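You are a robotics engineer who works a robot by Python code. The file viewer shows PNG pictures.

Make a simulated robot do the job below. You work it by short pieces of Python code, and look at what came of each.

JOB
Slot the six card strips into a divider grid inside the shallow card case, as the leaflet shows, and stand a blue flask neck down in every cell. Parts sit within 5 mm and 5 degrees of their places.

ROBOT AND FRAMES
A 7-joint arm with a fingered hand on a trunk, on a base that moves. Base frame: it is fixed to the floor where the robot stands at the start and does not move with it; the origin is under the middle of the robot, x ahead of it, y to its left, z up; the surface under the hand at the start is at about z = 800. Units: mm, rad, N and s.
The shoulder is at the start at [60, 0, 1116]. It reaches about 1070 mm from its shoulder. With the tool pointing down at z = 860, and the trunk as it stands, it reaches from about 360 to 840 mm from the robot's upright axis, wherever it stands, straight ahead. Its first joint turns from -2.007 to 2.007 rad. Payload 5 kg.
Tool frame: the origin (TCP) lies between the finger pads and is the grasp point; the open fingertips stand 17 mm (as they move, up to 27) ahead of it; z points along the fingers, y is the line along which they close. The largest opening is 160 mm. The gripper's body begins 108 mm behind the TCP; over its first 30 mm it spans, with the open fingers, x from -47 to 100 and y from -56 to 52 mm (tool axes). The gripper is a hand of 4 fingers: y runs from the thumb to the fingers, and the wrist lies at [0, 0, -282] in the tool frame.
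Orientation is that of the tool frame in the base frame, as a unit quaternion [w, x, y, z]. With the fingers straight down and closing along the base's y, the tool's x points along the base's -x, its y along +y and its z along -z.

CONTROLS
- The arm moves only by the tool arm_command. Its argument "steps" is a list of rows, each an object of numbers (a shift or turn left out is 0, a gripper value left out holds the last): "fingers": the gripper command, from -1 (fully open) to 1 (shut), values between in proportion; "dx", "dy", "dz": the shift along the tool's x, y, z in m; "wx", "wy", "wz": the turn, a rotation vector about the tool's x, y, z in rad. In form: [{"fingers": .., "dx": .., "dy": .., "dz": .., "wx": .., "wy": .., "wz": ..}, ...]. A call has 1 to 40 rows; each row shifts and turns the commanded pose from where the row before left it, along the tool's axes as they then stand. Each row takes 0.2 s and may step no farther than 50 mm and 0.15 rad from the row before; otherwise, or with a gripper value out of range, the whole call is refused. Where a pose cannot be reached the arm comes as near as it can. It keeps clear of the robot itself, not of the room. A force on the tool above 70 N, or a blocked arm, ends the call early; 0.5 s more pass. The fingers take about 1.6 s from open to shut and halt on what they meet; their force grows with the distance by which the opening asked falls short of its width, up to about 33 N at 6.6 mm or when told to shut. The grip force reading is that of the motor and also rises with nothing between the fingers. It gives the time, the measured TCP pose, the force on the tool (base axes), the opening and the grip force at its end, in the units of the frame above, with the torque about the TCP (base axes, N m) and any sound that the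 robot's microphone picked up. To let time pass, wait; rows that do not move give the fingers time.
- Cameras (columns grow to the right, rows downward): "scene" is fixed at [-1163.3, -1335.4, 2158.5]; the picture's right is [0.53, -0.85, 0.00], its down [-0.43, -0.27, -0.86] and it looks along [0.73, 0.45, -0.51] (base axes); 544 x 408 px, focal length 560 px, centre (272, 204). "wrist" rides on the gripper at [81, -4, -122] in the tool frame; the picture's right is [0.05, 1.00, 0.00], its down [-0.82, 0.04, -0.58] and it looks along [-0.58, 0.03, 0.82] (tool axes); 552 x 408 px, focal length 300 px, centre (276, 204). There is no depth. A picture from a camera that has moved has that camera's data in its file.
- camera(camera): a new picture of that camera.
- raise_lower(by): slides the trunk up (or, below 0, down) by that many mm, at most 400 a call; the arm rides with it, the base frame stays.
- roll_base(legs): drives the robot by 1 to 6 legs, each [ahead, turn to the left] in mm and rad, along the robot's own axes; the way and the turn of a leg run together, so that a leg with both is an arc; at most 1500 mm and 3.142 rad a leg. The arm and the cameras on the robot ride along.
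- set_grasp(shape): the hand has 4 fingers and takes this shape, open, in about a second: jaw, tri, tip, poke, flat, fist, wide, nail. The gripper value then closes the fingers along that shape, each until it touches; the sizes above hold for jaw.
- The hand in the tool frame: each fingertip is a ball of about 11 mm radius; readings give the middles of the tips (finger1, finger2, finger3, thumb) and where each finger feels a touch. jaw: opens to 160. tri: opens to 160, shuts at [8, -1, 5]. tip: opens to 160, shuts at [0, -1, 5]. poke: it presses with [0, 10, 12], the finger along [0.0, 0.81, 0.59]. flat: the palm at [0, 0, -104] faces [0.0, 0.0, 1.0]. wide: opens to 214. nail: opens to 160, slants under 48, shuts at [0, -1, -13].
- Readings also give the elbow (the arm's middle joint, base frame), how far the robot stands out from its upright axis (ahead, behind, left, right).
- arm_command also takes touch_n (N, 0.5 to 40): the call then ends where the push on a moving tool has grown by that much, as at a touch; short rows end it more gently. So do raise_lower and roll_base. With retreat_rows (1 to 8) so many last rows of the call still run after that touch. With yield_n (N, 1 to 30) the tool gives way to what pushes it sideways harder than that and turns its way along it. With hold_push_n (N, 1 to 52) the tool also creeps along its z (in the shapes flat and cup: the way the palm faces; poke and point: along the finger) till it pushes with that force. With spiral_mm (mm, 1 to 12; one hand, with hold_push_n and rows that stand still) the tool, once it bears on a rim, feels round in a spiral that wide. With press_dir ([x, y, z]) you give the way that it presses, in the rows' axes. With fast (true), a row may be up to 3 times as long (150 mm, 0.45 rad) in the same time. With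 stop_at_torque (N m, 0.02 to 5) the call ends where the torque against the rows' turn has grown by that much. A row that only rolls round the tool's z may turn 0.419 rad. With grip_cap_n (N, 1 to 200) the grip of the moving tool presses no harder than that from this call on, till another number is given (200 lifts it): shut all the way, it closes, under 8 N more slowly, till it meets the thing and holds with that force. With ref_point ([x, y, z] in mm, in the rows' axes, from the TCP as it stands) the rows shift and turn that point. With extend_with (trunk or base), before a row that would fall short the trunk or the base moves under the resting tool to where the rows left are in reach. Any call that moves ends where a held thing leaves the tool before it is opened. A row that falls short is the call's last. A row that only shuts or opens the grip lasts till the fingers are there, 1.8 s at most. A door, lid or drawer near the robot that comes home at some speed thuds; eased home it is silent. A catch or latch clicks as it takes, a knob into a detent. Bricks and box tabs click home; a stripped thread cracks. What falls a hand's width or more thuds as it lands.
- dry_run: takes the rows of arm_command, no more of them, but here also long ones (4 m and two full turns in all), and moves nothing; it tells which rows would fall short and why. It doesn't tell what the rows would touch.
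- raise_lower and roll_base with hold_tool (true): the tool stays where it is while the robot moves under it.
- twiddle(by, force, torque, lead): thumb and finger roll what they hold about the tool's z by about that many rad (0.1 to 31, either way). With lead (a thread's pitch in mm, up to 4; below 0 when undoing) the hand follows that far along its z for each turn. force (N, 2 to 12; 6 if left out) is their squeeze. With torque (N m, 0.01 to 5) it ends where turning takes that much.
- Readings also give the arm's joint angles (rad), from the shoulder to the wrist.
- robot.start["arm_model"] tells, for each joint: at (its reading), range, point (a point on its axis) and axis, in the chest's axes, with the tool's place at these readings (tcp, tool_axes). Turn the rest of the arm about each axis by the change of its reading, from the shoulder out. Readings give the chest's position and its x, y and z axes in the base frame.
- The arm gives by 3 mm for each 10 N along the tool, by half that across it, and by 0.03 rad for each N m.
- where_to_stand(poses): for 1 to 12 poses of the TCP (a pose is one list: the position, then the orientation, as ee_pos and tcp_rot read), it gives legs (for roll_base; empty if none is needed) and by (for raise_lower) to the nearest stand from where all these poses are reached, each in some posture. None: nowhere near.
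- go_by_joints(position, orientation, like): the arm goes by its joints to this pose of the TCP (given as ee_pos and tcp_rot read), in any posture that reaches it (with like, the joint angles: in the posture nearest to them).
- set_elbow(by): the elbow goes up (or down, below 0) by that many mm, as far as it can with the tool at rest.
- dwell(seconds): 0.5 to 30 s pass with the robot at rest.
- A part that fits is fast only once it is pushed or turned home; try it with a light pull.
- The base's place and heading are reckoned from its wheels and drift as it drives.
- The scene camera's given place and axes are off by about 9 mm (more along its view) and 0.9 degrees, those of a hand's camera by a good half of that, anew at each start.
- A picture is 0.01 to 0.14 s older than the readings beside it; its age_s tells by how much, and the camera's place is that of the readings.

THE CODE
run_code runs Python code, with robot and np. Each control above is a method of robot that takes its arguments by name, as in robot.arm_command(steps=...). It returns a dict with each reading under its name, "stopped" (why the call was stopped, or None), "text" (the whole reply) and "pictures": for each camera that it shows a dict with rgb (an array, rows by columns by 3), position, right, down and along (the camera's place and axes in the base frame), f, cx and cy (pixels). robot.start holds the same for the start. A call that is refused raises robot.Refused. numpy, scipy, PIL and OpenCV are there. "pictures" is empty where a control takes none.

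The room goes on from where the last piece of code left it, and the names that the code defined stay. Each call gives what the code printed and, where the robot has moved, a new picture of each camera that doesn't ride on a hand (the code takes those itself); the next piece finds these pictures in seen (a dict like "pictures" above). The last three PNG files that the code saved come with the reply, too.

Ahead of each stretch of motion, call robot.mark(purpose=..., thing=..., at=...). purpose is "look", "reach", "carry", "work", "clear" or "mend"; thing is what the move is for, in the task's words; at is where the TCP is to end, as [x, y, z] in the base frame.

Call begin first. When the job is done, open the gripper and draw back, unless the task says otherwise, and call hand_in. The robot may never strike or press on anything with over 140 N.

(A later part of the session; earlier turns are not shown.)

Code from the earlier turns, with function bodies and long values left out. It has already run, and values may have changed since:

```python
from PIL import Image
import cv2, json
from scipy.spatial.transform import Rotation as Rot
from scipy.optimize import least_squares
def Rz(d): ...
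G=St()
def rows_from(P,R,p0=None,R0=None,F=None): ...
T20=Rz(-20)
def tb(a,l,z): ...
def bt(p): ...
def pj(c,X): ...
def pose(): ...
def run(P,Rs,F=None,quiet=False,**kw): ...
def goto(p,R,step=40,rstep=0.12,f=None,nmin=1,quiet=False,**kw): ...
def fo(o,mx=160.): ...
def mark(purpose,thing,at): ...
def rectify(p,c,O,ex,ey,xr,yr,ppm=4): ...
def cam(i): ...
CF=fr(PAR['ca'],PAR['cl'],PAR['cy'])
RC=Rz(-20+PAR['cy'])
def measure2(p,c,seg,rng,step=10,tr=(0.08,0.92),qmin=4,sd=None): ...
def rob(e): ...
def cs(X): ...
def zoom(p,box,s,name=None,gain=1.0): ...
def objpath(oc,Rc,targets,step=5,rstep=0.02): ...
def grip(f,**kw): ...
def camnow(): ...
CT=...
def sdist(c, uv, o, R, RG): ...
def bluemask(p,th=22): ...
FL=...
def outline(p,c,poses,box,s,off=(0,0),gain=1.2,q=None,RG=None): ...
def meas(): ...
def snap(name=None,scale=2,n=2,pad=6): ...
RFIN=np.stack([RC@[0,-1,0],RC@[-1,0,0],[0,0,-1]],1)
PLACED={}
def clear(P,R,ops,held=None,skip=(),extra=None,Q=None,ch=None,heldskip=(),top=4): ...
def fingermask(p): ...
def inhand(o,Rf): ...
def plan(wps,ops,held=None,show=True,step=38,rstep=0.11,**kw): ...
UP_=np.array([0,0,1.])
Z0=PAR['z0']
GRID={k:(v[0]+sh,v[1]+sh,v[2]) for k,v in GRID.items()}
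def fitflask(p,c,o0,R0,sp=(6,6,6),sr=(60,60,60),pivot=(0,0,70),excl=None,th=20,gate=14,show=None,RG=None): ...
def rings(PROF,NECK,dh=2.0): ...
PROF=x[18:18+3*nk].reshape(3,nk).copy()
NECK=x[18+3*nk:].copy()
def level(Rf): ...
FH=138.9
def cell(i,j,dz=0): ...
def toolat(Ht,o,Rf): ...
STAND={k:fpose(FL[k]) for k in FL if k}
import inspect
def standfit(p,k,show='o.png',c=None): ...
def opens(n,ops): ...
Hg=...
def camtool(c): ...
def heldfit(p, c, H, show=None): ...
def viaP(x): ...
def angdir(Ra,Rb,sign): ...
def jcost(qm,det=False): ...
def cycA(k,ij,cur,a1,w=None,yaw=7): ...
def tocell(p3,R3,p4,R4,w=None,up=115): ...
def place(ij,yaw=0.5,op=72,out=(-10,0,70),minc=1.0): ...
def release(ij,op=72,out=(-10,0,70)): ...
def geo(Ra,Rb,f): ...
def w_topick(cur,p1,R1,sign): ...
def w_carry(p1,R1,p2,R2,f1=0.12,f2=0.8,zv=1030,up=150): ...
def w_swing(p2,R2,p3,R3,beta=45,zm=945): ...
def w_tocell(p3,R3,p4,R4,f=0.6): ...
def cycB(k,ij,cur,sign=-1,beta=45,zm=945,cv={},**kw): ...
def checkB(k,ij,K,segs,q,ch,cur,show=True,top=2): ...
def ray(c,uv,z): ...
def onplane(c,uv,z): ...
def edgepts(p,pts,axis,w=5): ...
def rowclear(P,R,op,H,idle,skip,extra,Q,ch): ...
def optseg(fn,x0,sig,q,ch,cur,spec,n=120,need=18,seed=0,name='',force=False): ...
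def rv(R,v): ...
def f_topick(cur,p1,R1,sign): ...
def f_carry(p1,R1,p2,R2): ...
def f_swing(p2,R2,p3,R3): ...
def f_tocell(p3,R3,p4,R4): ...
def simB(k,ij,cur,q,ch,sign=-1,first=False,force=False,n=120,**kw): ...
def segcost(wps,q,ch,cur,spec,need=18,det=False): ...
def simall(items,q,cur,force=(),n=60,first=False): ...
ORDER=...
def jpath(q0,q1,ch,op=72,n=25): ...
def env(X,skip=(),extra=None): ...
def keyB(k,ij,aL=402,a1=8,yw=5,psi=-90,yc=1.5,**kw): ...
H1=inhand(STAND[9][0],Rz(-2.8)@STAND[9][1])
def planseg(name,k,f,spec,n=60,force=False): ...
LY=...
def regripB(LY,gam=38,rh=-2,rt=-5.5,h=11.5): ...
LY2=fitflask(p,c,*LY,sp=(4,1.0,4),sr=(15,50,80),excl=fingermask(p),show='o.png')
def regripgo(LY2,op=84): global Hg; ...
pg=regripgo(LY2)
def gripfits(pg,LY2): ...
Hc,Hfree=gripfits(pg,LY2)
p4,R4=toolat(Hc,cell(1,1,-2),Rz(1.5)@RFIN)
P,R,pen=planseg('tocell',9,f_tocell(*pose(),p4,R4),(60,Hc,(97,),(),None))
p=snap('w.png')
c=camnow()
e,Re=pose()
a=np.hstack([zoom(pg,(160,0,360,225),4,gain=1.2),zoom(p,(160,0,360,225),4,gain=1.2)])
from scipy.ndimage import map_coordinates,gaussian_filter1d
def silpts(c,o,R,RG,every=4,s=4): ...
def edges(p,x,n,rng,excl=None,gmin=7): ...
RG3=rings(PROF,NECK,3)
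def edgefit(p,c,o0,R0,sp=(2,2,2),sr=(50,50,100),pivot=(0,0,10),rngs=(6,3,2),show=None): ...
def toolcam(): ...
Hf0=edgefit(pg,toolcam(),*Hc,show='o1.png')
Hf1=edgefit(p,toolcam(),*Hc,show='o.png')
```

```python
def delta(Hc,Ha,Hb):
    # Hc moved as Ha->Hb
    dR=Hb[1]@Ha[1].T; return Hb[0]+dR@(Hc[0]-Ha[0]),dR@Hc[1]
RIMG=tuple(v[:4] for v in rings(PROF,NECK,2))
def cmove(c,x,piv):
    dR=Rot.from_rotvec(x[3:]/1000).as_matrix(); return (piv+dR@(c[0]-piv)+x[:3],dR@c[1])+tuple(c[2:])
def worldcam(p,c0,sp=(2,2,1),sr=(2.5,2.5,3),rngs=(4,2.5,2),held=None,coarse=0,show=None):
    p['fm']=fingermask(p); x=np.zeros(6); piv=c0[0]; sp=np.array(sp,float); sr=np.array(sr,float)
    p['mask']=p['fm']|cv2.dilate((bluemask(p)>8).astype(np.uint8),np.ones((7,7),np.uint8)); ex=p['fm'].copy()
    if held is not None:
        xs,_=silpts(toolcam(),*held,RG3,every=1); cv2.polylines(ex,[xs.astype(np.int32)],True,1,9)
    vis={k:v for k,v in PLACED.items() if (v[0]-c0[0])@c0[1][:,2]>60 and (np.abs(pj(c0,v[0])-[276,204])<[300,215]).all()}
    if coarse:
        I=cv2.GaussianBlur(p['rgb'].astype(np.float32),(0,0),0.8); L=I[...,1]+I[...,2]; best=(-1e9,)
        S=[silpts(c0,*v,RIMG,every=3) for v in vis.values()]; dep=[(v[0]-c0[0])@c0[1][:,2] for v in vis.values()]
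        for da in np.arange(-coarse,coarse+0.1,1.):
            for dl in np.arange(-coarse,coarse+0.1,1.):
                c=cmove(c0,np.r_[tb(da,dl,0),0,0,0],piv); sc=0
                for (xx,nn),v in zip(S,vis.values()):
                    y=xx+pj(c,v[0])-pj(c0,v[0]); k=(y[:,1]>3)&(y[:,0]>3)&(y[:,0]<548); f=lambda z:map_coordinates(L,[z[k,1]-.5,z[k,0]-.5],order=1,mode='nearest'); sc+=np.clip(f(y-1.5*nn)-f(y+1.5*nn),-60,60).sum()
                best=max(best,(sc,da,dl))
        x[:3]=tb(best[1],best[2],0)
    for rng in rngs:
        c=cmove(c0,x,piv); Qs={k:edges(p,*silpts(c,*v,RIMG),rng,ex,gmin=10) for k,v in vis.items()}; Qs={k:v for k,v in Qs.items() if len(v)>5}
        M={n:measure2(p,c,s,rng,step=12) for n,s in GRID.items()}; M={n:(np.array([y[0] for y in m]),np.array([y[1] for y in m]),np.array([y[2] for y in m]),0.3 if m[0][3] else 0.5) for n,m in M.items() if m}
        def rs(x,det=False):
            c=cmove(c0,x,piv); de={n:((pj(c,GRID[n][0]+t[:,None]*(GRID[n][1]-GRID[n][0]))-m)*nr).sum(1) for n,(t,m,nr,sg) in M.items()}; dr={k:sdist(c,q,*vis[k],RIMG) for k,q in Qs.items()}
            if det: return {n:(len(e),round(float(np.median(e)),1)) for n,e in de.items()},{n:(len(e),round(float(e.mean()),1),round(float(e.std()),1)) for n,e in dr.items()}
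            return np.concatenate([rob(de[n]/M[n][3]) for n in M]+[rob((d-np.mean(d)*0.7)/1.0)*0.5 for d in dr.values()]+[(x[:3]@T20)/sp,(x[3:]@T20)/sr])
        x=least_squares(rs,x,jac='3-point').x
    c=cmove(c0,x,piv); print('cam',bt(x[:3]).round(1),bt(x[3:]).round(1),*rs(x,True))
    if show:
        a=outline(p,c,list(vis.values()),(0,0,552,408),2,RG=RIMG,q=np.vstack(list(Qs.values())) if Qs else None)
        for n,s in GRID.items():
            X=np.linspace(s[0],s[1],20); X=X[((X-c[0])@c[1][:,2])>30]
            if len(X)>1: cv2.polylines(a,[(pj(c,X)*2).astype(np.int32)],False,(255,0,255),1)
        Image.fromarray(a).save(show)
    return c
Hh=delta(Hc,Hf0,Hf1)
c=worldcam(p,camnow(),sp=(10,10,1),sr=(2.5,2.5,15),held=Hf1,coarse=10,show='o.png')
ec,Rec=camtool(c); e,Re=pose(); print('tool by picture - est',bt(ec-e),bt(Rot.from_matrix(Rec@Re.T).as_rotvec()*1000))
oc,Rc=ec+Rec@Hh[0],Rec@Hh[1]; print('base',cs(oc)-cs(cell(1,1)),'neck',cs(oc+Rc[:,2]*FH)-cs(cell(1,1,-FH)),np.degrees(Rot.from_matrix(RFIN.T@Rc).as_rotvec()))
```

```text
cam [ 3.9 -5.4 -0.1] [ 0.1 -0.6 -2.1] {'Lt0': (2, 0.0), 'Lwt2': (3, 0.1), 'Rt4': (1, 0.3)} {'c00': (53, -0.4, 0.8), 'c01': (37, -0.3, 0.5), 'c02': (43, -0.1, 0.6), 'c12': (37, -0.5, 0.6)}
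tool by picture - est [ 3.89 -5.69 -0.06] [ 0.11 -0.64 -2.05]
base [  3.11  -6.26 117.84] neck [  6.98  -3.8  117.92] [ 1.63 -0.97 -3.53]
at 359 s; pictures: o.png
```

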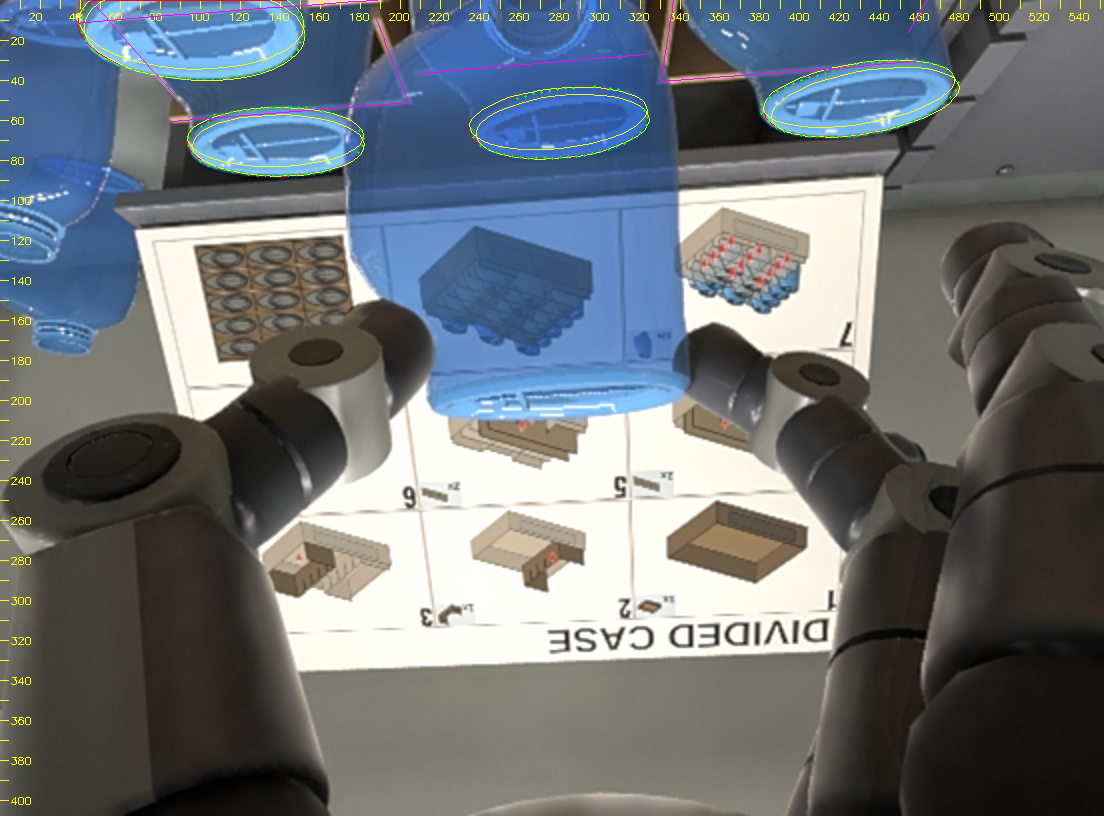

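```python
G.coff=ec-e; G.est=(ec,Rec); ot0=G.ot.copy(); G.ot=G.ot+G.coff*[1,1,0]
Rt=Rz(1.5)@RFIN; pe,Re_=toolat(Hh,cell(1,1,-2),Rt); G.idle=(95,110,124); print(clear([pe],[Re_],60,top=5),clear([pe],[Re_],72,top=5))
P,R=objpath(oc,Rc,[(cell(1,1,98),Rt,10)],rstep=0.025); r=run(P,R)
p=snap('w.png'); c=worldcam(p,camnow(),held=Hf1,show='o.png'); Hf1=edgefit(p,toolcam(),*Hf1,rngs=(3,2)); Hh=delta(Hc,Hf0,Hf1)
ec,Rec=camtool(c); e,Re=pose(); print('tool by picture - est',bt(ec-e),bt(Rot.from_matrix(Rec@Re.T).as_rotvec()*1000))
oc,Rc=ec+Rec@Hh[0],Rec@Hh[1]; print('base',cs(oc)-cs(cell(1,1)),'neck',cs(oc+Rc[:,2]*FH)-cs(cell(1,1,-FH)),np.degrees(Rot.from_matrix(RFIN.T@Rc).as_rotvec()))
```

```text
[(1.9, 'f3', 'c00', 0), (4.4, 'f1', 'case', 0), (14.5, 'th', 'case', 0), (16.6, 'th', 'c12', 0), (18.2, 'f2', 'case', 0)] [(1.9, 'f3', 'c00', 0), (4.4, 'f1', 'case', 0), (13.3, 'th', 'c12', 0), (14.1, 'th', 'case', 0), (18.6, 'f2', 'case', 0)]
t 360.3 tb [ 601.18   65.51 1035.3 ] err [ 0.31 -0.28  0.07] [1.16 2.7  6.4 ] F [ 0.13 -0.06 -0.2 ] M [-0.04, -0.03, 0.0] open 59.6 grip 12.2 stop 
    {'touch': [None, [2.4, 32.0, 5.6], None, [-0.5, -33.8, 7.8]], 'joint angles': [-0.545, 0.559, 0.386, 1.902, -1.534, 0.845, 0.258]}
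cam [-0.8  0.3 -0.5] [0.5 1.4 0.2] {'g0': (1, 1.2), 'Lwt2': (2, 0.0), 'Rt3': (2, 0.0), 'cL': (1, -0.2), 'cR': (1, 0.3)} {'c00': (51, -0.5, 0.6), 'c01': (43, -0.2, 0.6), 'c02': (40, -0.2, 0.7), 'c12': (61, -0.1, 0.7)}
edge shift u,t,h [-0.3 -1.1 -0. ] turn [-0.8  0.4 -0.2] n 112 rms 0.64 mean -0.0
tool by picture - est [-0.85  0.35 -0.75] [0.52 1.41 0.23]
base [ 0.5   0.64 97.3 ] neck [-1.73 -0.17 97.32] [-0.92  0.32 -1.82]
at 360 s; pictures: scene, w.png, o.png
```

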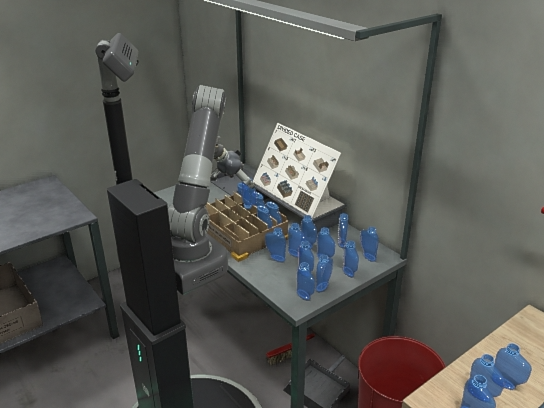

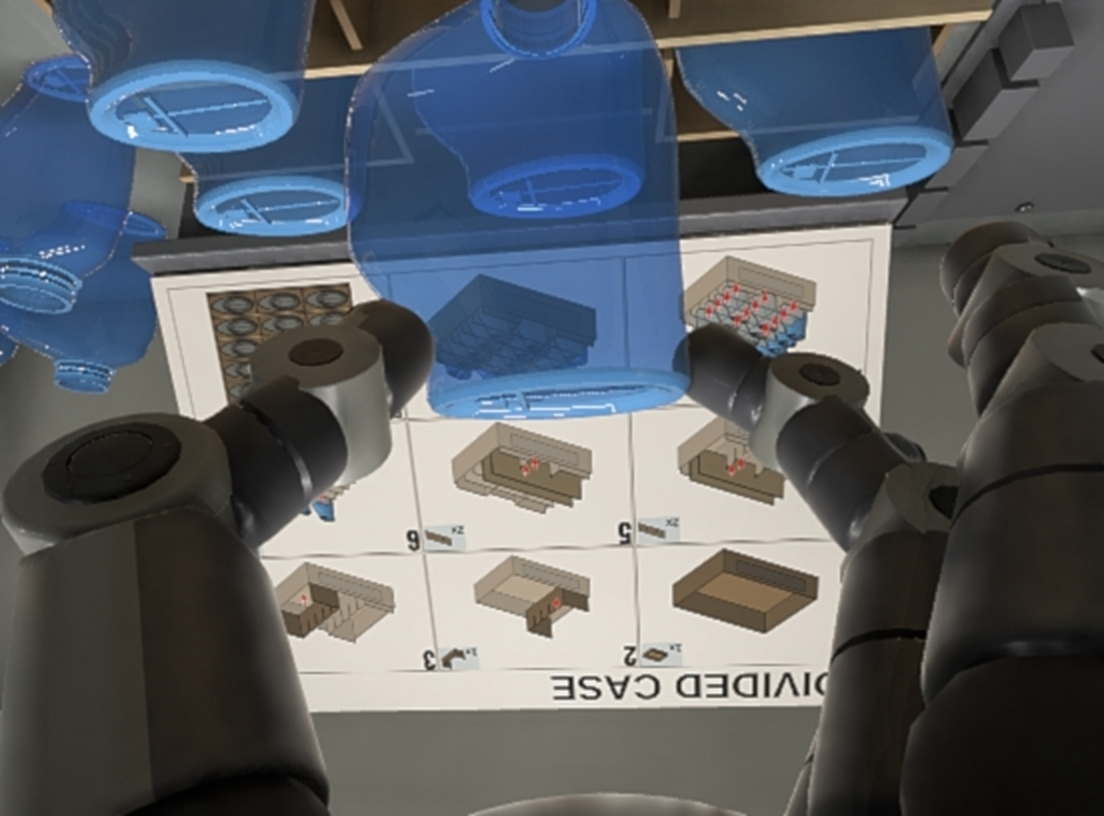

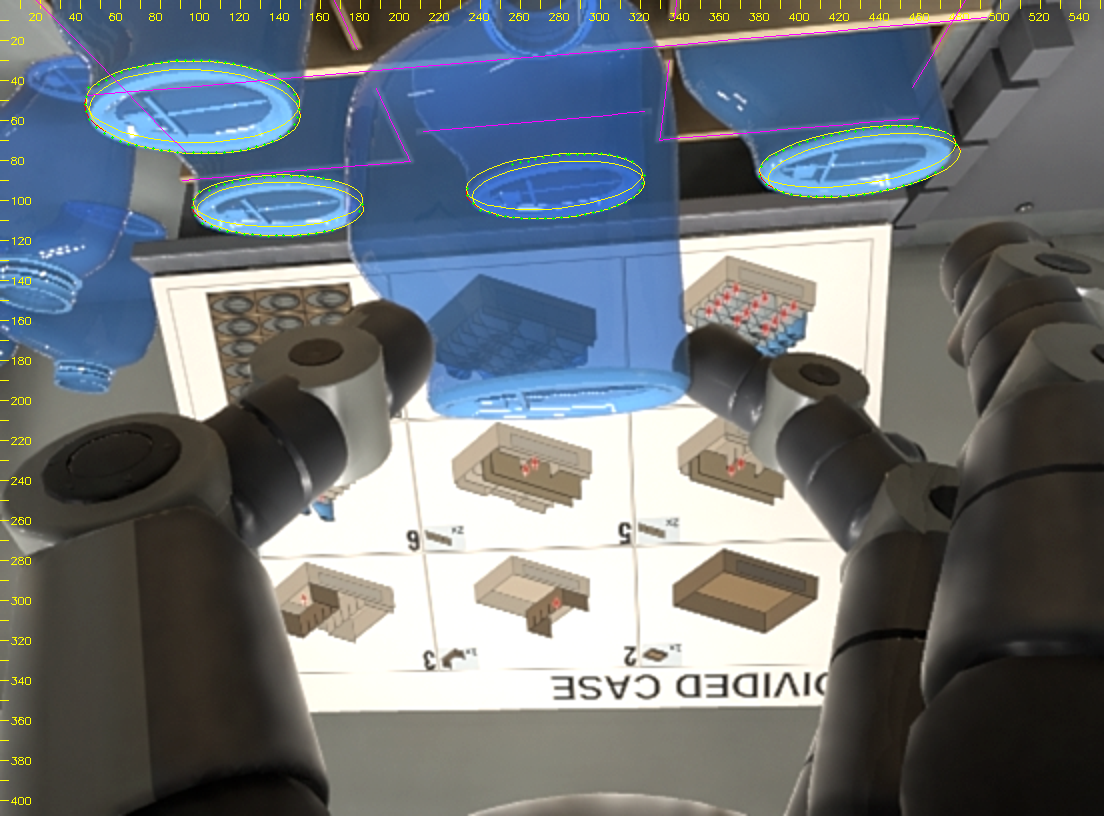

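```python
def tgt(ij,dz,yaw=1.5,lean=(1.0,-0.7)):
    # the neck's end stays on the cell's axis; the base leans a little right and forward
    Rt=Rot.from_rotvec(RC@np.radians([lean[0],lean[1],0])).as_matrix()@Rz(yaw)@RFIN; return cell(*ij,dz-FH)-Rt[:,2]*FH,Rt
Hf1b=(Hf1[0]+Hf1[1]@[0.15,0.5,0],Hf1[1]@Rot.from_rotvec(np.radians([0.4,-0.2,0.1])).as_matrix()); Hh=delta(Hc,Hf0,Hf1b); oc,Rc=ec+Rec@Hh[0],Rec@Hh[1]; G.est=(ec,Rec)
pe,Re_=toolat(Hh,*tgt((1,1),-2)); print(cs(tgt((1,1),0)[0])-cs(cell(1,1)),clear([pe],[Re_],60,top=4),clear([pe],[Re_],72,top=4))
P,R=objpath(oc,Rc,[(*tgt((1,1),7),19)],rstep=0.03); assert robot.dry_run(steps=rows_from(P,R))['text'].startswith('every')
r=run(P,R)
p=snap('w.png'); c=worldcam(p,camnow(),held=Hf1,show='o.png')
ec,Rec=camtool(c); e,Re=pose(); print('tool by picture - est',bt(ec-e),bt(Rot.from_matrix(Rec@Re.T).as_rotvec()*1000))
oc,Rc=ec+Rec@Hh[0],Rec@Hh[1]; print('base',cs(oc)-cs(cell(1,1)),'neck',cs(oc+Rc[:,2]*FH)-cs(cell(1,1,-FH)),np.degrees(Rot.from_matrix(RFIN.T@Rc).as_rotvec()))
```

```text
[-1.7  -2.42 -0.03] [(4.9, 'f3', 'c00', 0), (6.1, 'f1', 'case', 0), (13.5, 'th', 'case', 0), (15.3, 'th', 'c12', 0)] [(4.9, 'f3', 'c00', 0), (6.1, 'f1', 'case', 0), (12.2, 'th', 'c12', 0), (13.0, 'th', 'case', 0)]
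t 361.7 tb [598.77  61.64 944.7 ] err [ 0.21 -1.65  0.63] [-1.59  1.6  -1.09] F [ 0.52  0.62 -0.3 ] M [0.02, -0.0, 0.02] open 59.6 grip 12.2 stop 
    {'touch': [None, [2.4, 32.5, 5.0], None, [-1.0, -33.8, 7.8]], 'joint angles': [-0.618, 0.723, 0.293, 1.927, -1.803, 0.789, 0.613]}
cam [ 1.2  0.7 -0.1] [-2.6  0.2 -3. ] {'g0': (2, 0.2), 'g1': (25, -0.0), 'g2': (9, -0.1), 'Lt0': (2, -0.2), 'Lt1': (3, 0.2), 'Lt2': (5, -0.0), 'Rt2': (6, -0.0), 'Rt3': (3, -0.0), 'cL': (2, 0.9)} {'c00': (7, -0.3, 0.5), 'c01': (35, 0.1, 1.0), 'c12': (6, -0.4, 1.1)}
tool by picture - est [ 1.19  0.14 -0.07] [-2.57  0.25 -3.  ]
base [-0.41 -2.93  7.15] neck [ 1.17 -0.96  7.18] [ 0.66 -0.81 -1.3 ]
at 362 s; pictures: scene, w.png, o.png
```

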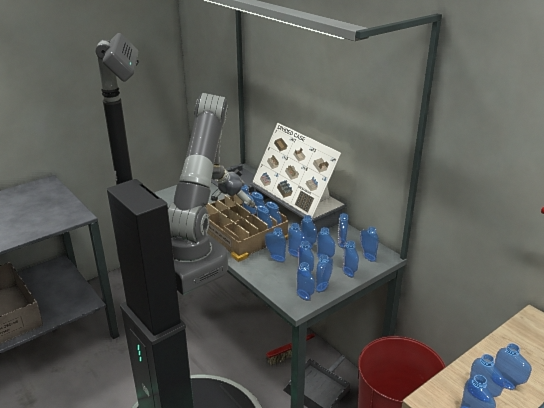

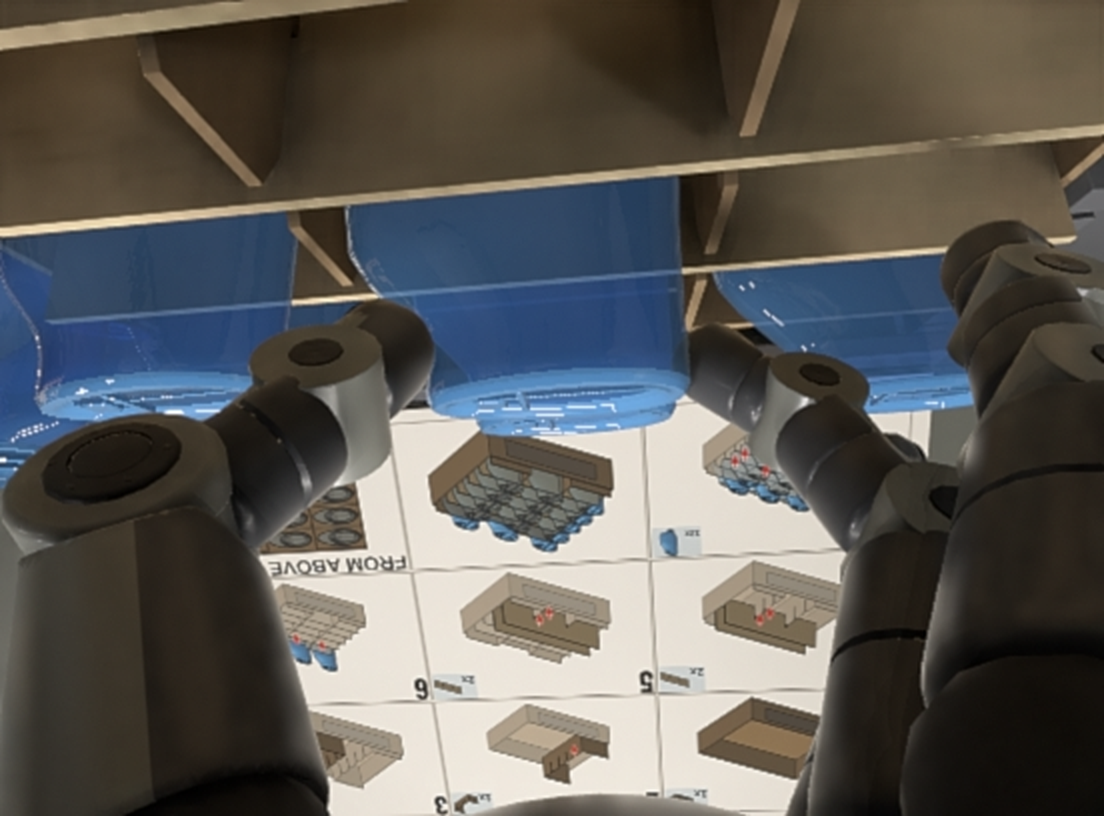

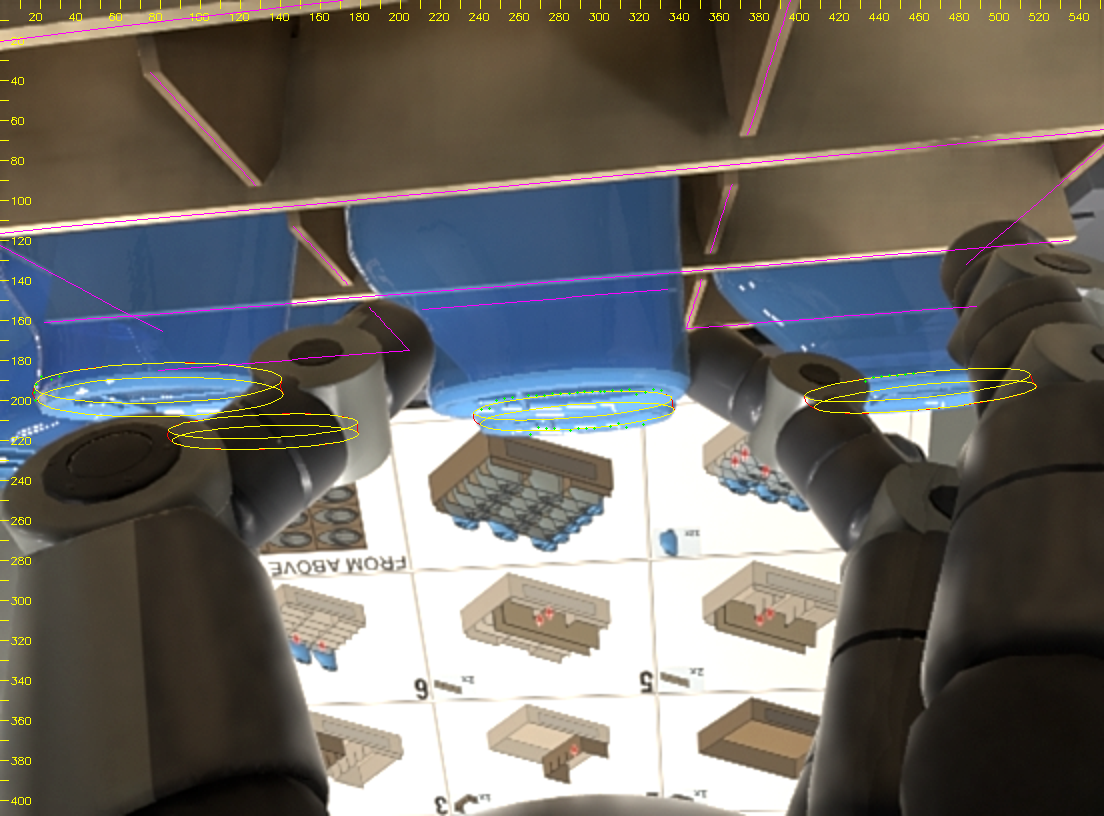

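```python
def seat(ij,oc,Rc):
    od,_=tgt(ij,-4.5); od=oc+(cell(*ij,-4.5-FH)-(oc+Rc[:,2]*FH))
    P,R=objpath(oc,Rc,[(od,Rc,3.2)]); r=run(P,R,quiet=True,touch_n=2.0); print('touch at',round((pose()[0]+pose()[1]@Hh[0])[2]-cell(*ij)[2],1),bt(r['force']),r.get('touch')); return r
def rimfit(p,c,ij,show=None):
    o,R=cell(*ij,-1.7),RFIN; x=np.zeros(3); T=lambda x:(o+RC@[x[0],x[1],0],Rz(x[2])@R)
    for rng in (6,3,2):
        q=edges(p,*silpts(c,*T(x),RIMG,every=3),rng,p['fm'],gmin=10)
        def rs(x): d=sdist(c,q,*T(x),RIMG); return np.r_[rob((d-0.7*d.mean())/max(0.7,rng/4)),x/[5,5,8]]
        x=least_squares(rs,x,diff_step=None,jac='3-point').x
    print('cell',ij,'off x,y,yaw',x.round(1),'n',len(q),'rms',sdist(c,q,*T(x),RIMG).std().round(2))
    if show:
        uv=pj(c,o).astype(int); b=(max(0,uv[0]-90),max(0,uv[1]-60),min(552,uv[0]+90),min(408,uv[1]+50)); Image.fromarray(outline(p,c,[T(x)],b,5,gain=1.0,q=q,RG=RIMG)).save(show)
    return T(x)
def releaseB(ij,op=73,out=(-12,0,100)):
    e,Re=pose(); o=RC@np.array(out,float); mark('clear','blue flask',e+o)
    r=grip(fo(op)); print('open',r['opening'],r.get('touch'))
    r=run([e+o*s for s in (0.06,0.22,0.5,0.8,1)],[Re]*5)
    p=snap('w.png'); c=worldcam(p,camnow()); PLACED['c%d%d'%ij]=rimfit(p,c,ij,'o.png'); return p,c
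G.est=(ec,Rec); r=seat((1,1),oc,Rc)
p,c=releaseB((1,1))
```

```text
t 363.1 tb [599.54  63.31 936.9 ] err [ 0.87 -0.43  4.32] [2.85 0.74 4.82] F [ 0.39 -0.5   0.8 ] M [0.0, -0.01, 0.01] open 59.8 grip 12.1 stop stopped in row 4: the force on the tool changed by as much as was asked; the commanded pos
    {'touch': [None, [2.1, 31.6, 6.1], None, [-0.5, -34.6, 8.0]], 'joint angles': [-0.625, 0.738, 0.29, 1.923, -1.82, 0.791, 0.634]}
touch at -0.2 [ 0.39 -0.5   0.8 ] [None, [2.1, 31.6, 6.1], None, [-0.5, -34.6, 8.0]]
open 72.5 None
t 366.1 tb [ 587.16   64.51 1036.5 ] err [-0.38  1.12 -0.4 ] [0. 0. 0.] F [ 0.25  0.2  -0.9 ] M [0.01, 0.04, 0.01] open 72.5 grip 0.2 stop 
    {'joint angles': [-0.583, 0.527, 0.36, 1.955, -1.569, 0.829, 0.351]}
cam [-1.4  1.5 -0.2] [-2.2 -0.4 -2.5] {'g0': (3, 0.9), 'Lt0': (3, 0.1), 'Lt1': (1, 0.3), 'Lwt2': (2, 0.2), 'Rt3': (3, 0.0), 'Rt4': (3, -0.0), 'Rwt': (1, -0.0), 'cL': (2, 0.2), 'cR': (2, 0.4)} {'c00': (48, -0.5, 0.5), 'c01': (43, -0.1, 0.7), 'c02': (44, -0.2, 0.8), 'c12': (55, -0.1, 0.7)}
cell (1, 1) off x,y,yaw [-0.2  0.3  3.3] n 78 rms 0.66
at 366 s; pictures: scene, w.png, o.png
```

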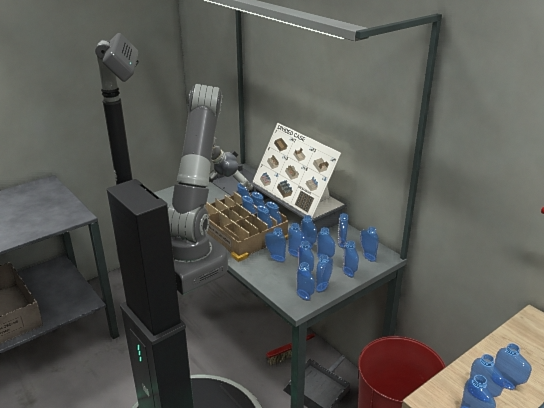

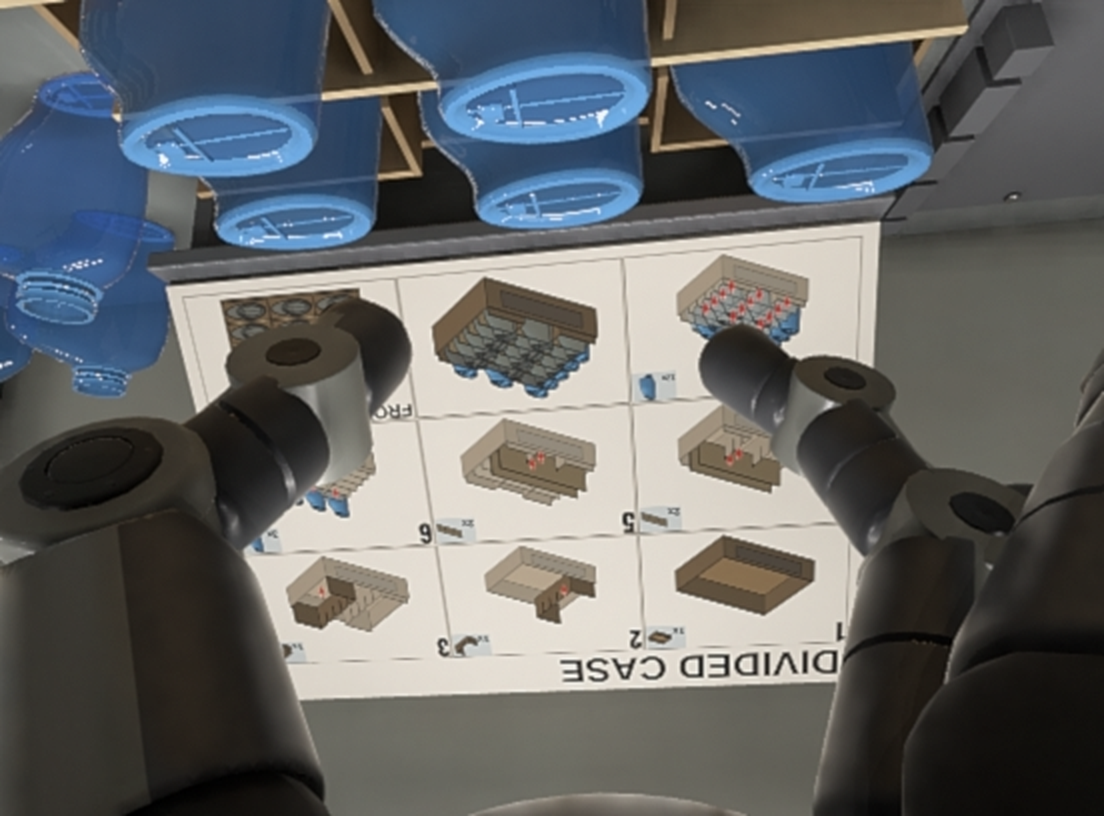

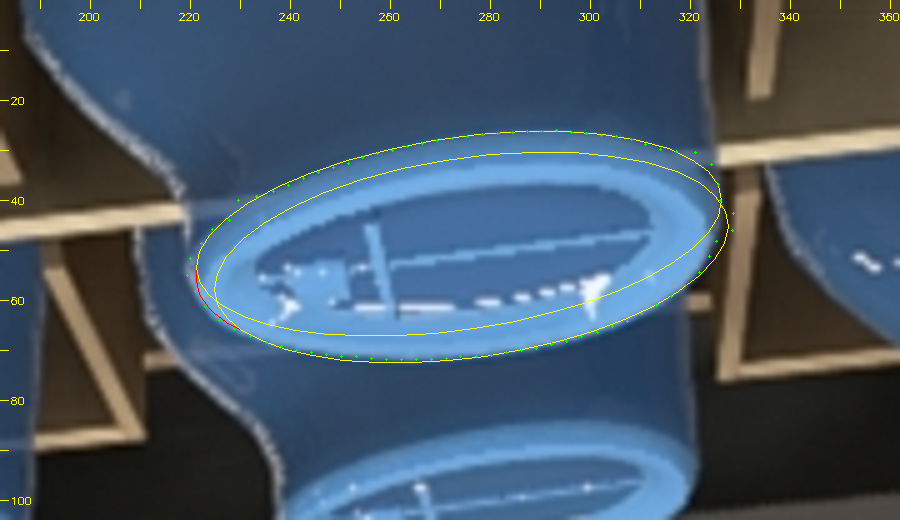

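```python
def lineyaw(p,c,key):
    o,R=PLACED[key]; ppm=5; ex=RC@[0,1.,0]; ey=RC@[1.,0,0]
    im=rectify(p,c,o-UP_*2.5,ex,ey,(-8,20),(-9,9),ppm).astype(np.float32); L=np.minimum(im[...,1],200); L=L-cv2.GaussianBlur(L,(0,0),6)
    xs=np.arange(2,26*ppm-8); best=(-1e9,)
    for a in np.arange(-8,8.01,0.2):
        for y0 in np.arange(-5,5,0.2):
            ys=(9-y0)*ppm-0.5+(xs-8*ppm)*np.tan(np.radians(a)); best=max(best,(map_coordinates(L,[ys,xs],order=1).mean(),a,y0))
    return round(best[1],1),round(best[2],1),round(float(best[0]),1)
for k in PLACED: print(k,lineyaw(p,c,k),'| earlier',lineyaw(G.pics[74],cam(74),k) if k in('c01','c02','c12') else '', 'stored yaw',round(-np.degrees(Rot.from_matrix(RFIN.T@PLACED[k][1]).as_rotvec()[2]),1))
ims=[rectify(p,c,CF(75,0,939),RC@[0,-1.,0],RC@[1.,0,0],(-170,170),(-60,50),3),rectify(G.pics[74],cam(74),CF(75,0,939),RC@[0,-1.,0],RC@[1.,0,0],(-170,170),(-60,50),3)]
Image.fromarray(np.vstack(ims)).save('o.png')
```

```text
c00 (np.float64(0.4), np.float64(1.0), 16.5) | earlier  stored yaw -0.0
c01 (np.float64(3.6), np.float64(2.0), 15.6) | earlier (np.float64(4.6), np.float64(0.4), 27.6) stored yaw 2.0
c02 (np.float64(3.4), np.float64(2.0), 19.6) | earlier (np.float64(2.4), np.float64(0.6), 30.4) stored yaw 1.5
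c12 (np.float64(3.2), np.float64(1.4), 29.2) | earlier (np.float64(3.4), np.float64(0.2), 34.2) stored yaw 1.5
c11 (np.float64(1.2), np.float64(0.8), 29.7) | earlier  stored yaw 3.3
at 366 s; pictures: o.png
```

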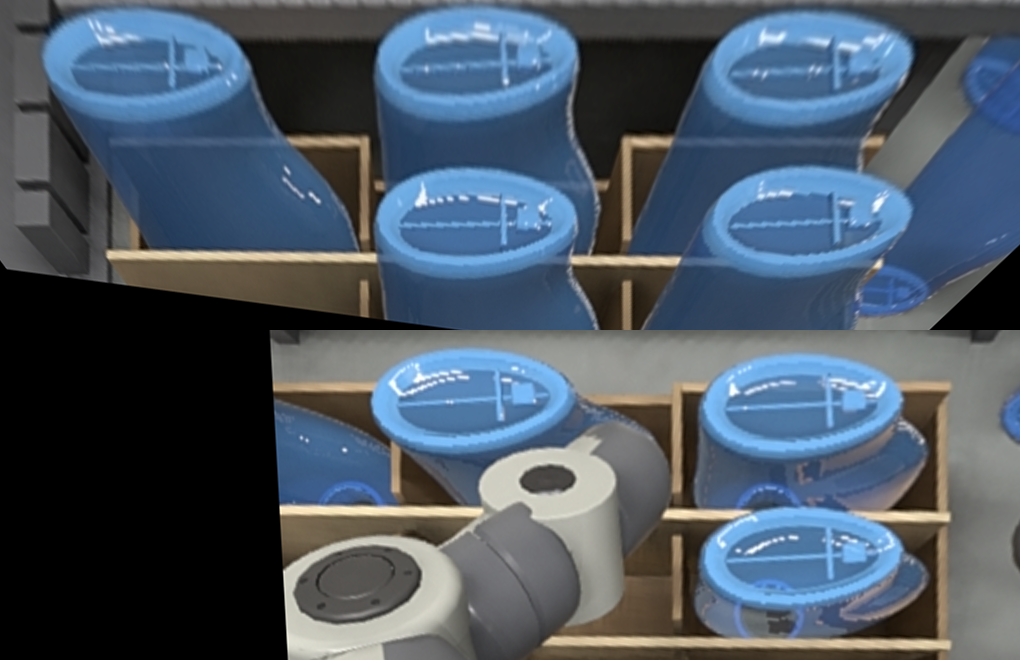

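```python
def lineyaw(p,c,key,dz=3.0,span=(-21,9),out=None):
    o,R=PLACED[key]; ppm=6; ex=RC@[0,-1.,0]; ey=RC@[1.,0,0]
    im=rectify(p,c,o-UP_*dz,ex,ey,(-36,36),(-20,20),ppm); L=np.minimum(im[...,1].astype(np.float32),205); L=cv2.GaussianBlur(L,(0,0),1.5)-cv2.GaussianBlur(L,(0,0),7)
    us=np.arange(span[0],span[1],0.5); best=(-1e9,)
    for a in np.arange(-8,8.01,0.25):
        for y0 in np.arange(-6,6,0.15):
            v=map_coordinates(L,[(20-y0-us*np.tan(np.radians(a)))*ppm-.5,(us+36)*ppm-.5],order=1); best=max(best,(np.sort(v)[:int(len(v)*0.8)].mean(),a,y0))
    if out is not None:
        im=im.copy(); uu=np.array([-34,34]); cv2.polylines(im,[np.c_[(uu+36)*ppm,(20-best[2]-uu*np.tan(np.radians(best[1])))*ppm].astype(np.int32)],False,(255,0,0),1); out.append(im)
    return round(float(best[1]),1),round(float(best[0]))
ims=[]
for key,pics in (('c00',(53,54,56,57,58)),('c01',(57,58,65,73,74)),('c02',(66,73,74)),('c12',(73,74))):
    res=[]
    for i in pics:
        pp=G.pics[i]; cc=cam(i); uv=pj(cc,PLACED[key][0])
        if 20<uv[0]<530 and 20<uv[1]<390: res.append((i,lineyaw(pp,cc,key,out=ims)))
    print(key,res,'now',lineyaw(p,c,key))
print('c11',lineyaw(p,c,'c11',out=ims))
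while len(ims)%3: ims.append(ims[0]*0)
Image.fromarray(np.vstack([np.hstack(ims[i:i+3]) for i in range(0,len(ims),3)])).save('o.png')
```

```text
c00 [(54, (6.8, 0)), (56, (0.2, 18)), (57, (0.2, 15)), (58, (0.2, 26))] now (0.2, 12)
c01 [(57, (3.5, 30)), (58, (3.8, 26)), (65, (3.5, 31)), (73, (3.5, 17)), (74, (4.0, 21))] now (3.5, 12)
c02 [(66, (3.2, 26)), (73, (3.0, 26)), (74, (2.8, 25))] now (3.0, 12)
c12 [(73, (1.8, 32)), (74, (3.2, 27))] now (2.8, 24)
c11 (1.0, 23)
at 366 s; pictures: o.png
```

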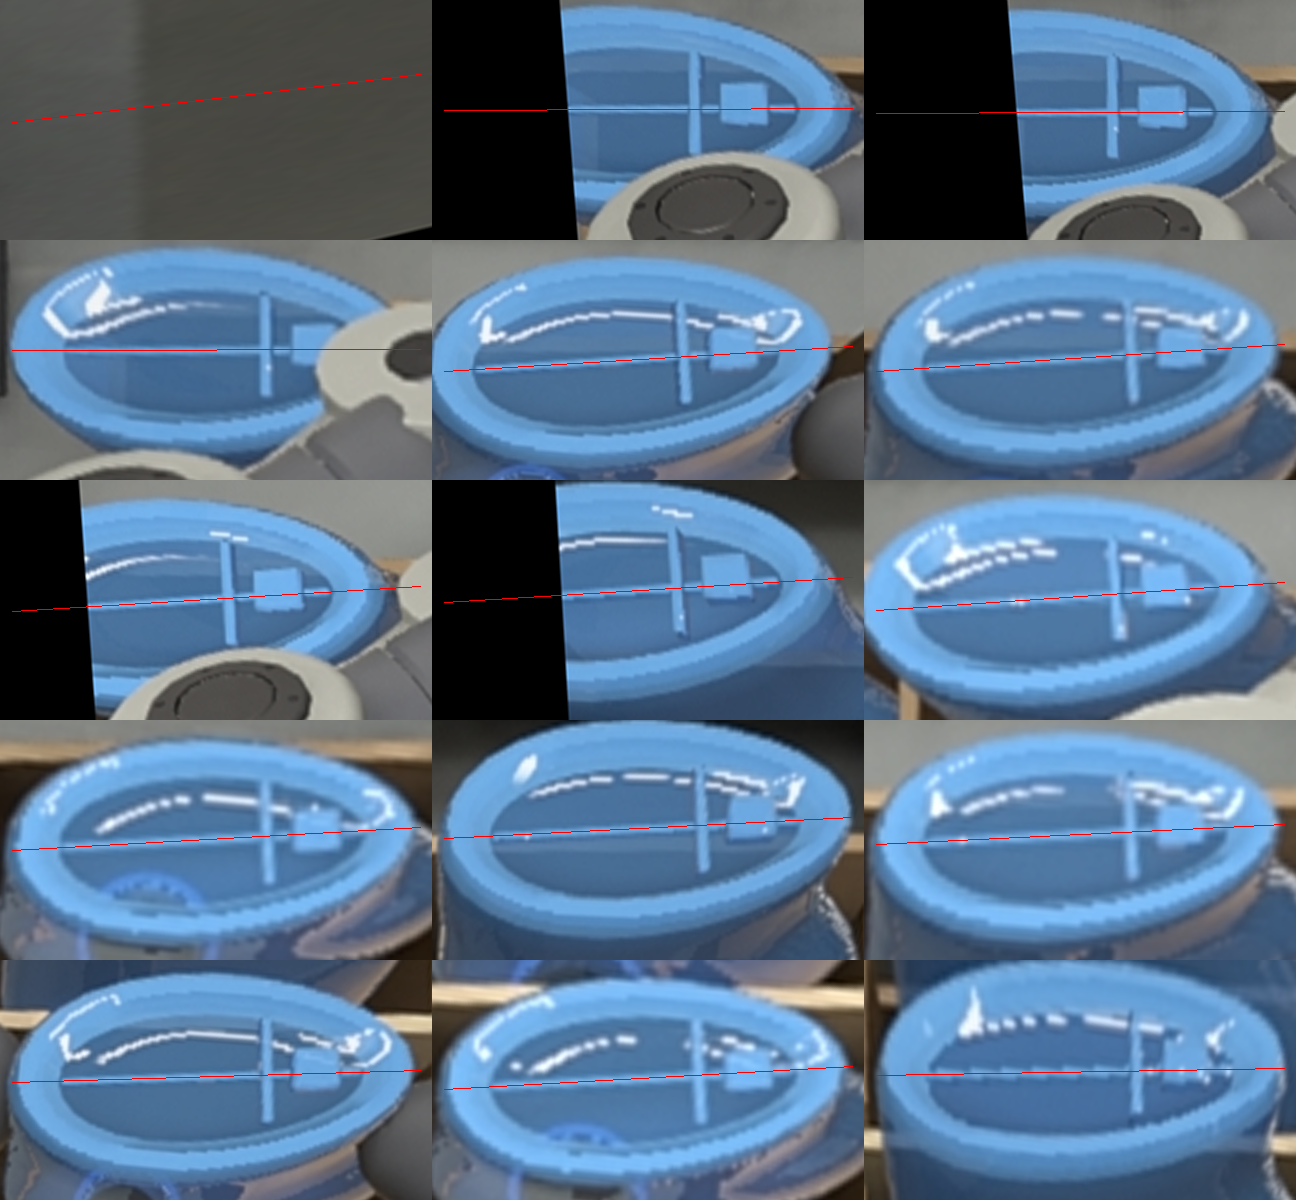

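```python
def setyaw(key,y): PLACED[key]=(PLACED[key][0],Rz(y)@RFIN)
for k_,y in (('c00',0.2),('c01',3.6),('c02',3.0),('c12',2.9),('c11',1.0)): setyaw(k_,y)
OFF={'pick':ot0.copy(),'cell':ot0+tb(3.2,-5.0,0)}
def useoff(name):
    d=OFF[name]-G.ot; G.ot=G.ot+d; G.est=(G.est[0]+d,G.est[1])
A1={k:a for k,_,a in ORDER}; A1.update({10:16,11:16,7:16})
def gopick(k,ij,sign=-1,yw=5):
    useoff('pick'); K=keyB(k,ij,a1=A1[k],yw=yw); p1,R1=K['pick']
    P,R,pen=planseg('topick',k,f_topick(pose(),p1,R1,sign),(62,None,(124,),(),None)); assert pen<2
    mark('reach','blue flask',p1); r=run(P,R,opens(len(P),[73,54])); return lookpick(k,ij,yw)
def lookpick(k,ij,yw=5):
    p=snap('w.png'); o,Rf=standfit(p,k,c=camnow()); STAND[k]=(o,Rf); FL[k][2]=np.degrees(np.arctan2(*bt(Rf[:,0])[[1,0]]))
    K=keyB(k,ij,a1=A1[k],yw=yw); G.idle=(100,124)
    P,R,ok,cl=plan([K['pick']],54,step=28,top=4); assert ok and cl[0][0]>4; return K,P,R
K,P,R=gopick(10,(1,0))
```

```text
topick  24 rows pen 0.0 [ 0.17  0.42 -0.12  1.99 -0.37  1.18  0.96] sw 3 m 0.58 q2 0.28 q6 0.87 dq 0.08 tight 66.9 / 18.0 ('f2', 10) 24
every row is in reach
t 371.4 tb [ 481.04 -443.17 1019.3 ] err [-1.76 -0.62  0.7 ] [-4.72 -1.54 -3.23] F [-0.18  0.79  0.8 ] M [0.01, -0.04, -0.01] open 53.2 grip 0.1 stop 
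    {'joint angles': [0.166, 0.415, -0.124, 1.99, -0.367, 1.178, 0.969]}
neck [ 480.96 -443.19  939.67] moved [-0.43  0.2   0.  ] score 88
flask shift u,t,h [-0.2 -0.1  0. ] turn [-0.3  0.2  1. ] n 83 / 138 rms 0.71 mean -0.08
yaw -92.2 was -93.17977336194957
4 rows; every row is in reach | q [ 0.18  0.57 -0.11  2.01 -0.3   0.97  1.02] margin 0.56 [(8.7, 'f2', 10, 3), (10.3, 'th', 10, 3), (50.7, 'f1', 10, 3), (54.5, 'f2', 11, 3)]
at 371 s; pictures: scene, w.png, o.png
```

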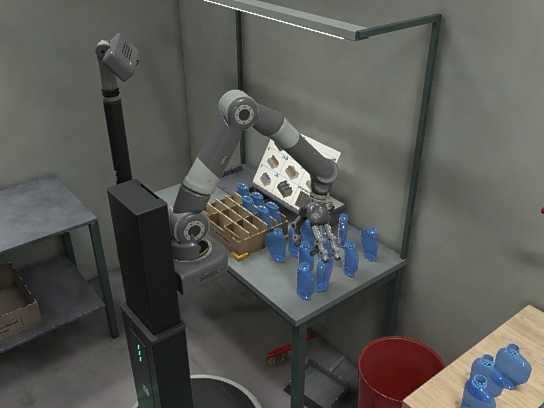

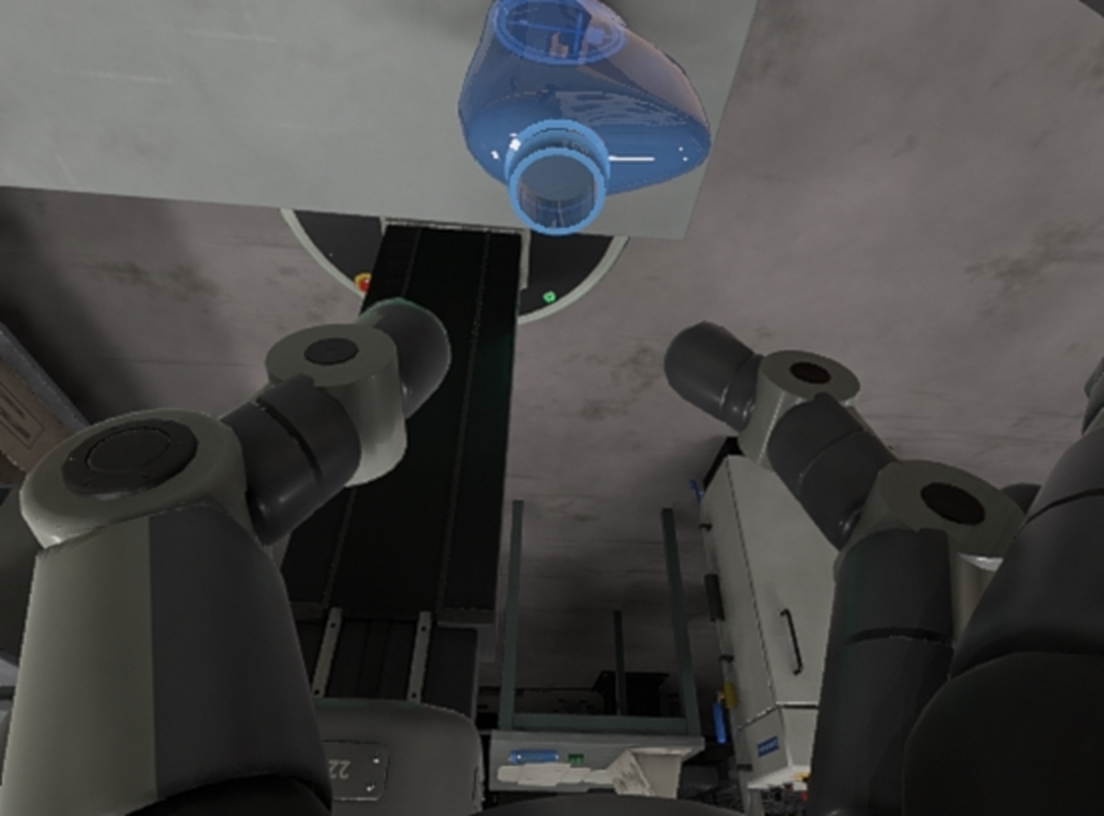

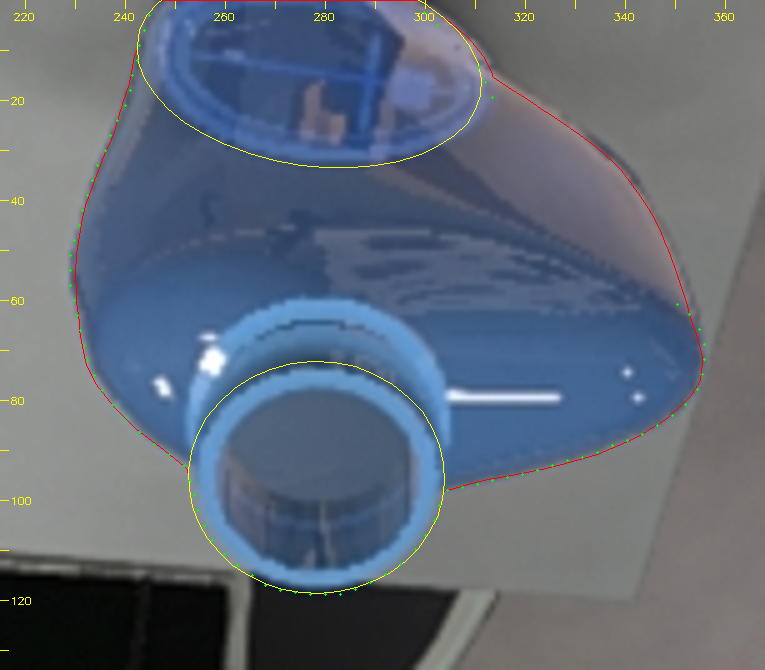

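```python
def neckgrip(P,R):
    r=run(P,R,quiet=True); t0=r.get('touch')
    r=grip(fo(43),grip_cap_n=14); r=grip(1.0,grip_cap_n=14); t=r.get('touch'); print('neck grip',r['opening'],r['grip_force'],t0,t,bt(r['force']))
    assert 23<r['opening']<31 and r['grip_force']>10 and t and t[1] and t[3],'grip?'
    return r
def picklay(k,K,P,R,n=60):
    global LY,LY2,H1
    neckgrip(P,R); H1=inhand(*STAND[k]); p2,R2=K['lay']; p2=p2+UP_*1.8
    P,R,pen=planseg('carry',k,f_carry(*pose(),p2,R2),(27,H1,(97,),(k,),None),n=n); assert pen<2
    mark('carry','blue flask',p2); r=run(P,R,quiet=True); STAND.pop(k); assert not r['stopped'] and r['opening']>22
    r=goto(p2,R2,step=3.2,touch_n=2.0,quiet=True); print('down',bt(meas()[0]),bt(r['force']))
    r=grip(fo(58)); p=snap('o1.png'); c=camnow(); e,Re=pose(); o,Rf=e+Re@H1[0],Re@H1[1]
    LY=fitflask(p,c,np.r_[o[:2],Z0+17.0],level(Rf)@Rz(-6.8),sp=(5,0.5,5),sr=(15,60,40),excl=fingermask(p)); print('lying',bt(LY[0]),bt(LY[1][:,2]))
    p3,R3=regripB(LY)
    P,R,pen=planseg('swing',k,f_swing(*pose(),p3,R3),(76,None,(124,),(),{'ly':LY}),n=n); assert pen<2
    mark('reach','blue flask',p3); r=run(P,R,opens(len(P),[58,58,70,84,84]),quiet=True); assert not r['stopped']
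    p=snap('w.png'); LY2=fitflask(p,camnow(),*LY,sp=(4,1.0,4),sr=(15,50,80),excl=fingermask(p),show='o.png'); print(bt(LY2[0]),bt(LY2[1][:,0]),bt(LY2[1][:,2]))
picklay(10,K,P,R)
```

```text
neck grip 27.5 14.4 None [None, [-1.1, 17.0, 6.1], None, [0.8, -14.5, 4.2]] [ 0.26 -0.12 -0.3 ]
carry   19 rows pen 0.0 [ 1.23  1.42  0.3   1.29 -0.36  1.94 -1.79] sw -19 m 0.43 q2 0.32 q6 1.02 dq 0.22 tight -0.0 / -1.0 ('flask', 'table') 0
every row is in reach
down [ 400.96 -553.07  820.9 ] [-0.51 -0.93 -0.3 ]
flask shift u,t,h [-0.8  0.3 -1.1] turn [-1.2  1.2  0.7] n 151 / 232 rms 0.65 mean 0.02
lying [ 400.43 -413.2   816.37] [ 0.02 -1.    0.02]
swing   25 rows pen 0.0 [ 0.24  0.94  0.6   2.31 -1.86  1.64 -1.98] sw -30 m 0.25 q2 0.9 q6 1.64 dq 0.11 tight 13.6 / 12.6 ('f2', 'table') 0
every row is in reach
flask shift u,t,h [-2.   1.   2.9] turn [-0.6 -0.4 -0.5] n 158 / 230 rms 0.52 mean 0.01
[ 399.   -416.14  816.79] [ 0.99  0.01 -0.11] [ 0.02 -1.    0.03]
at 387 s; pictures: scene, o1.png, w.png, o.png
```

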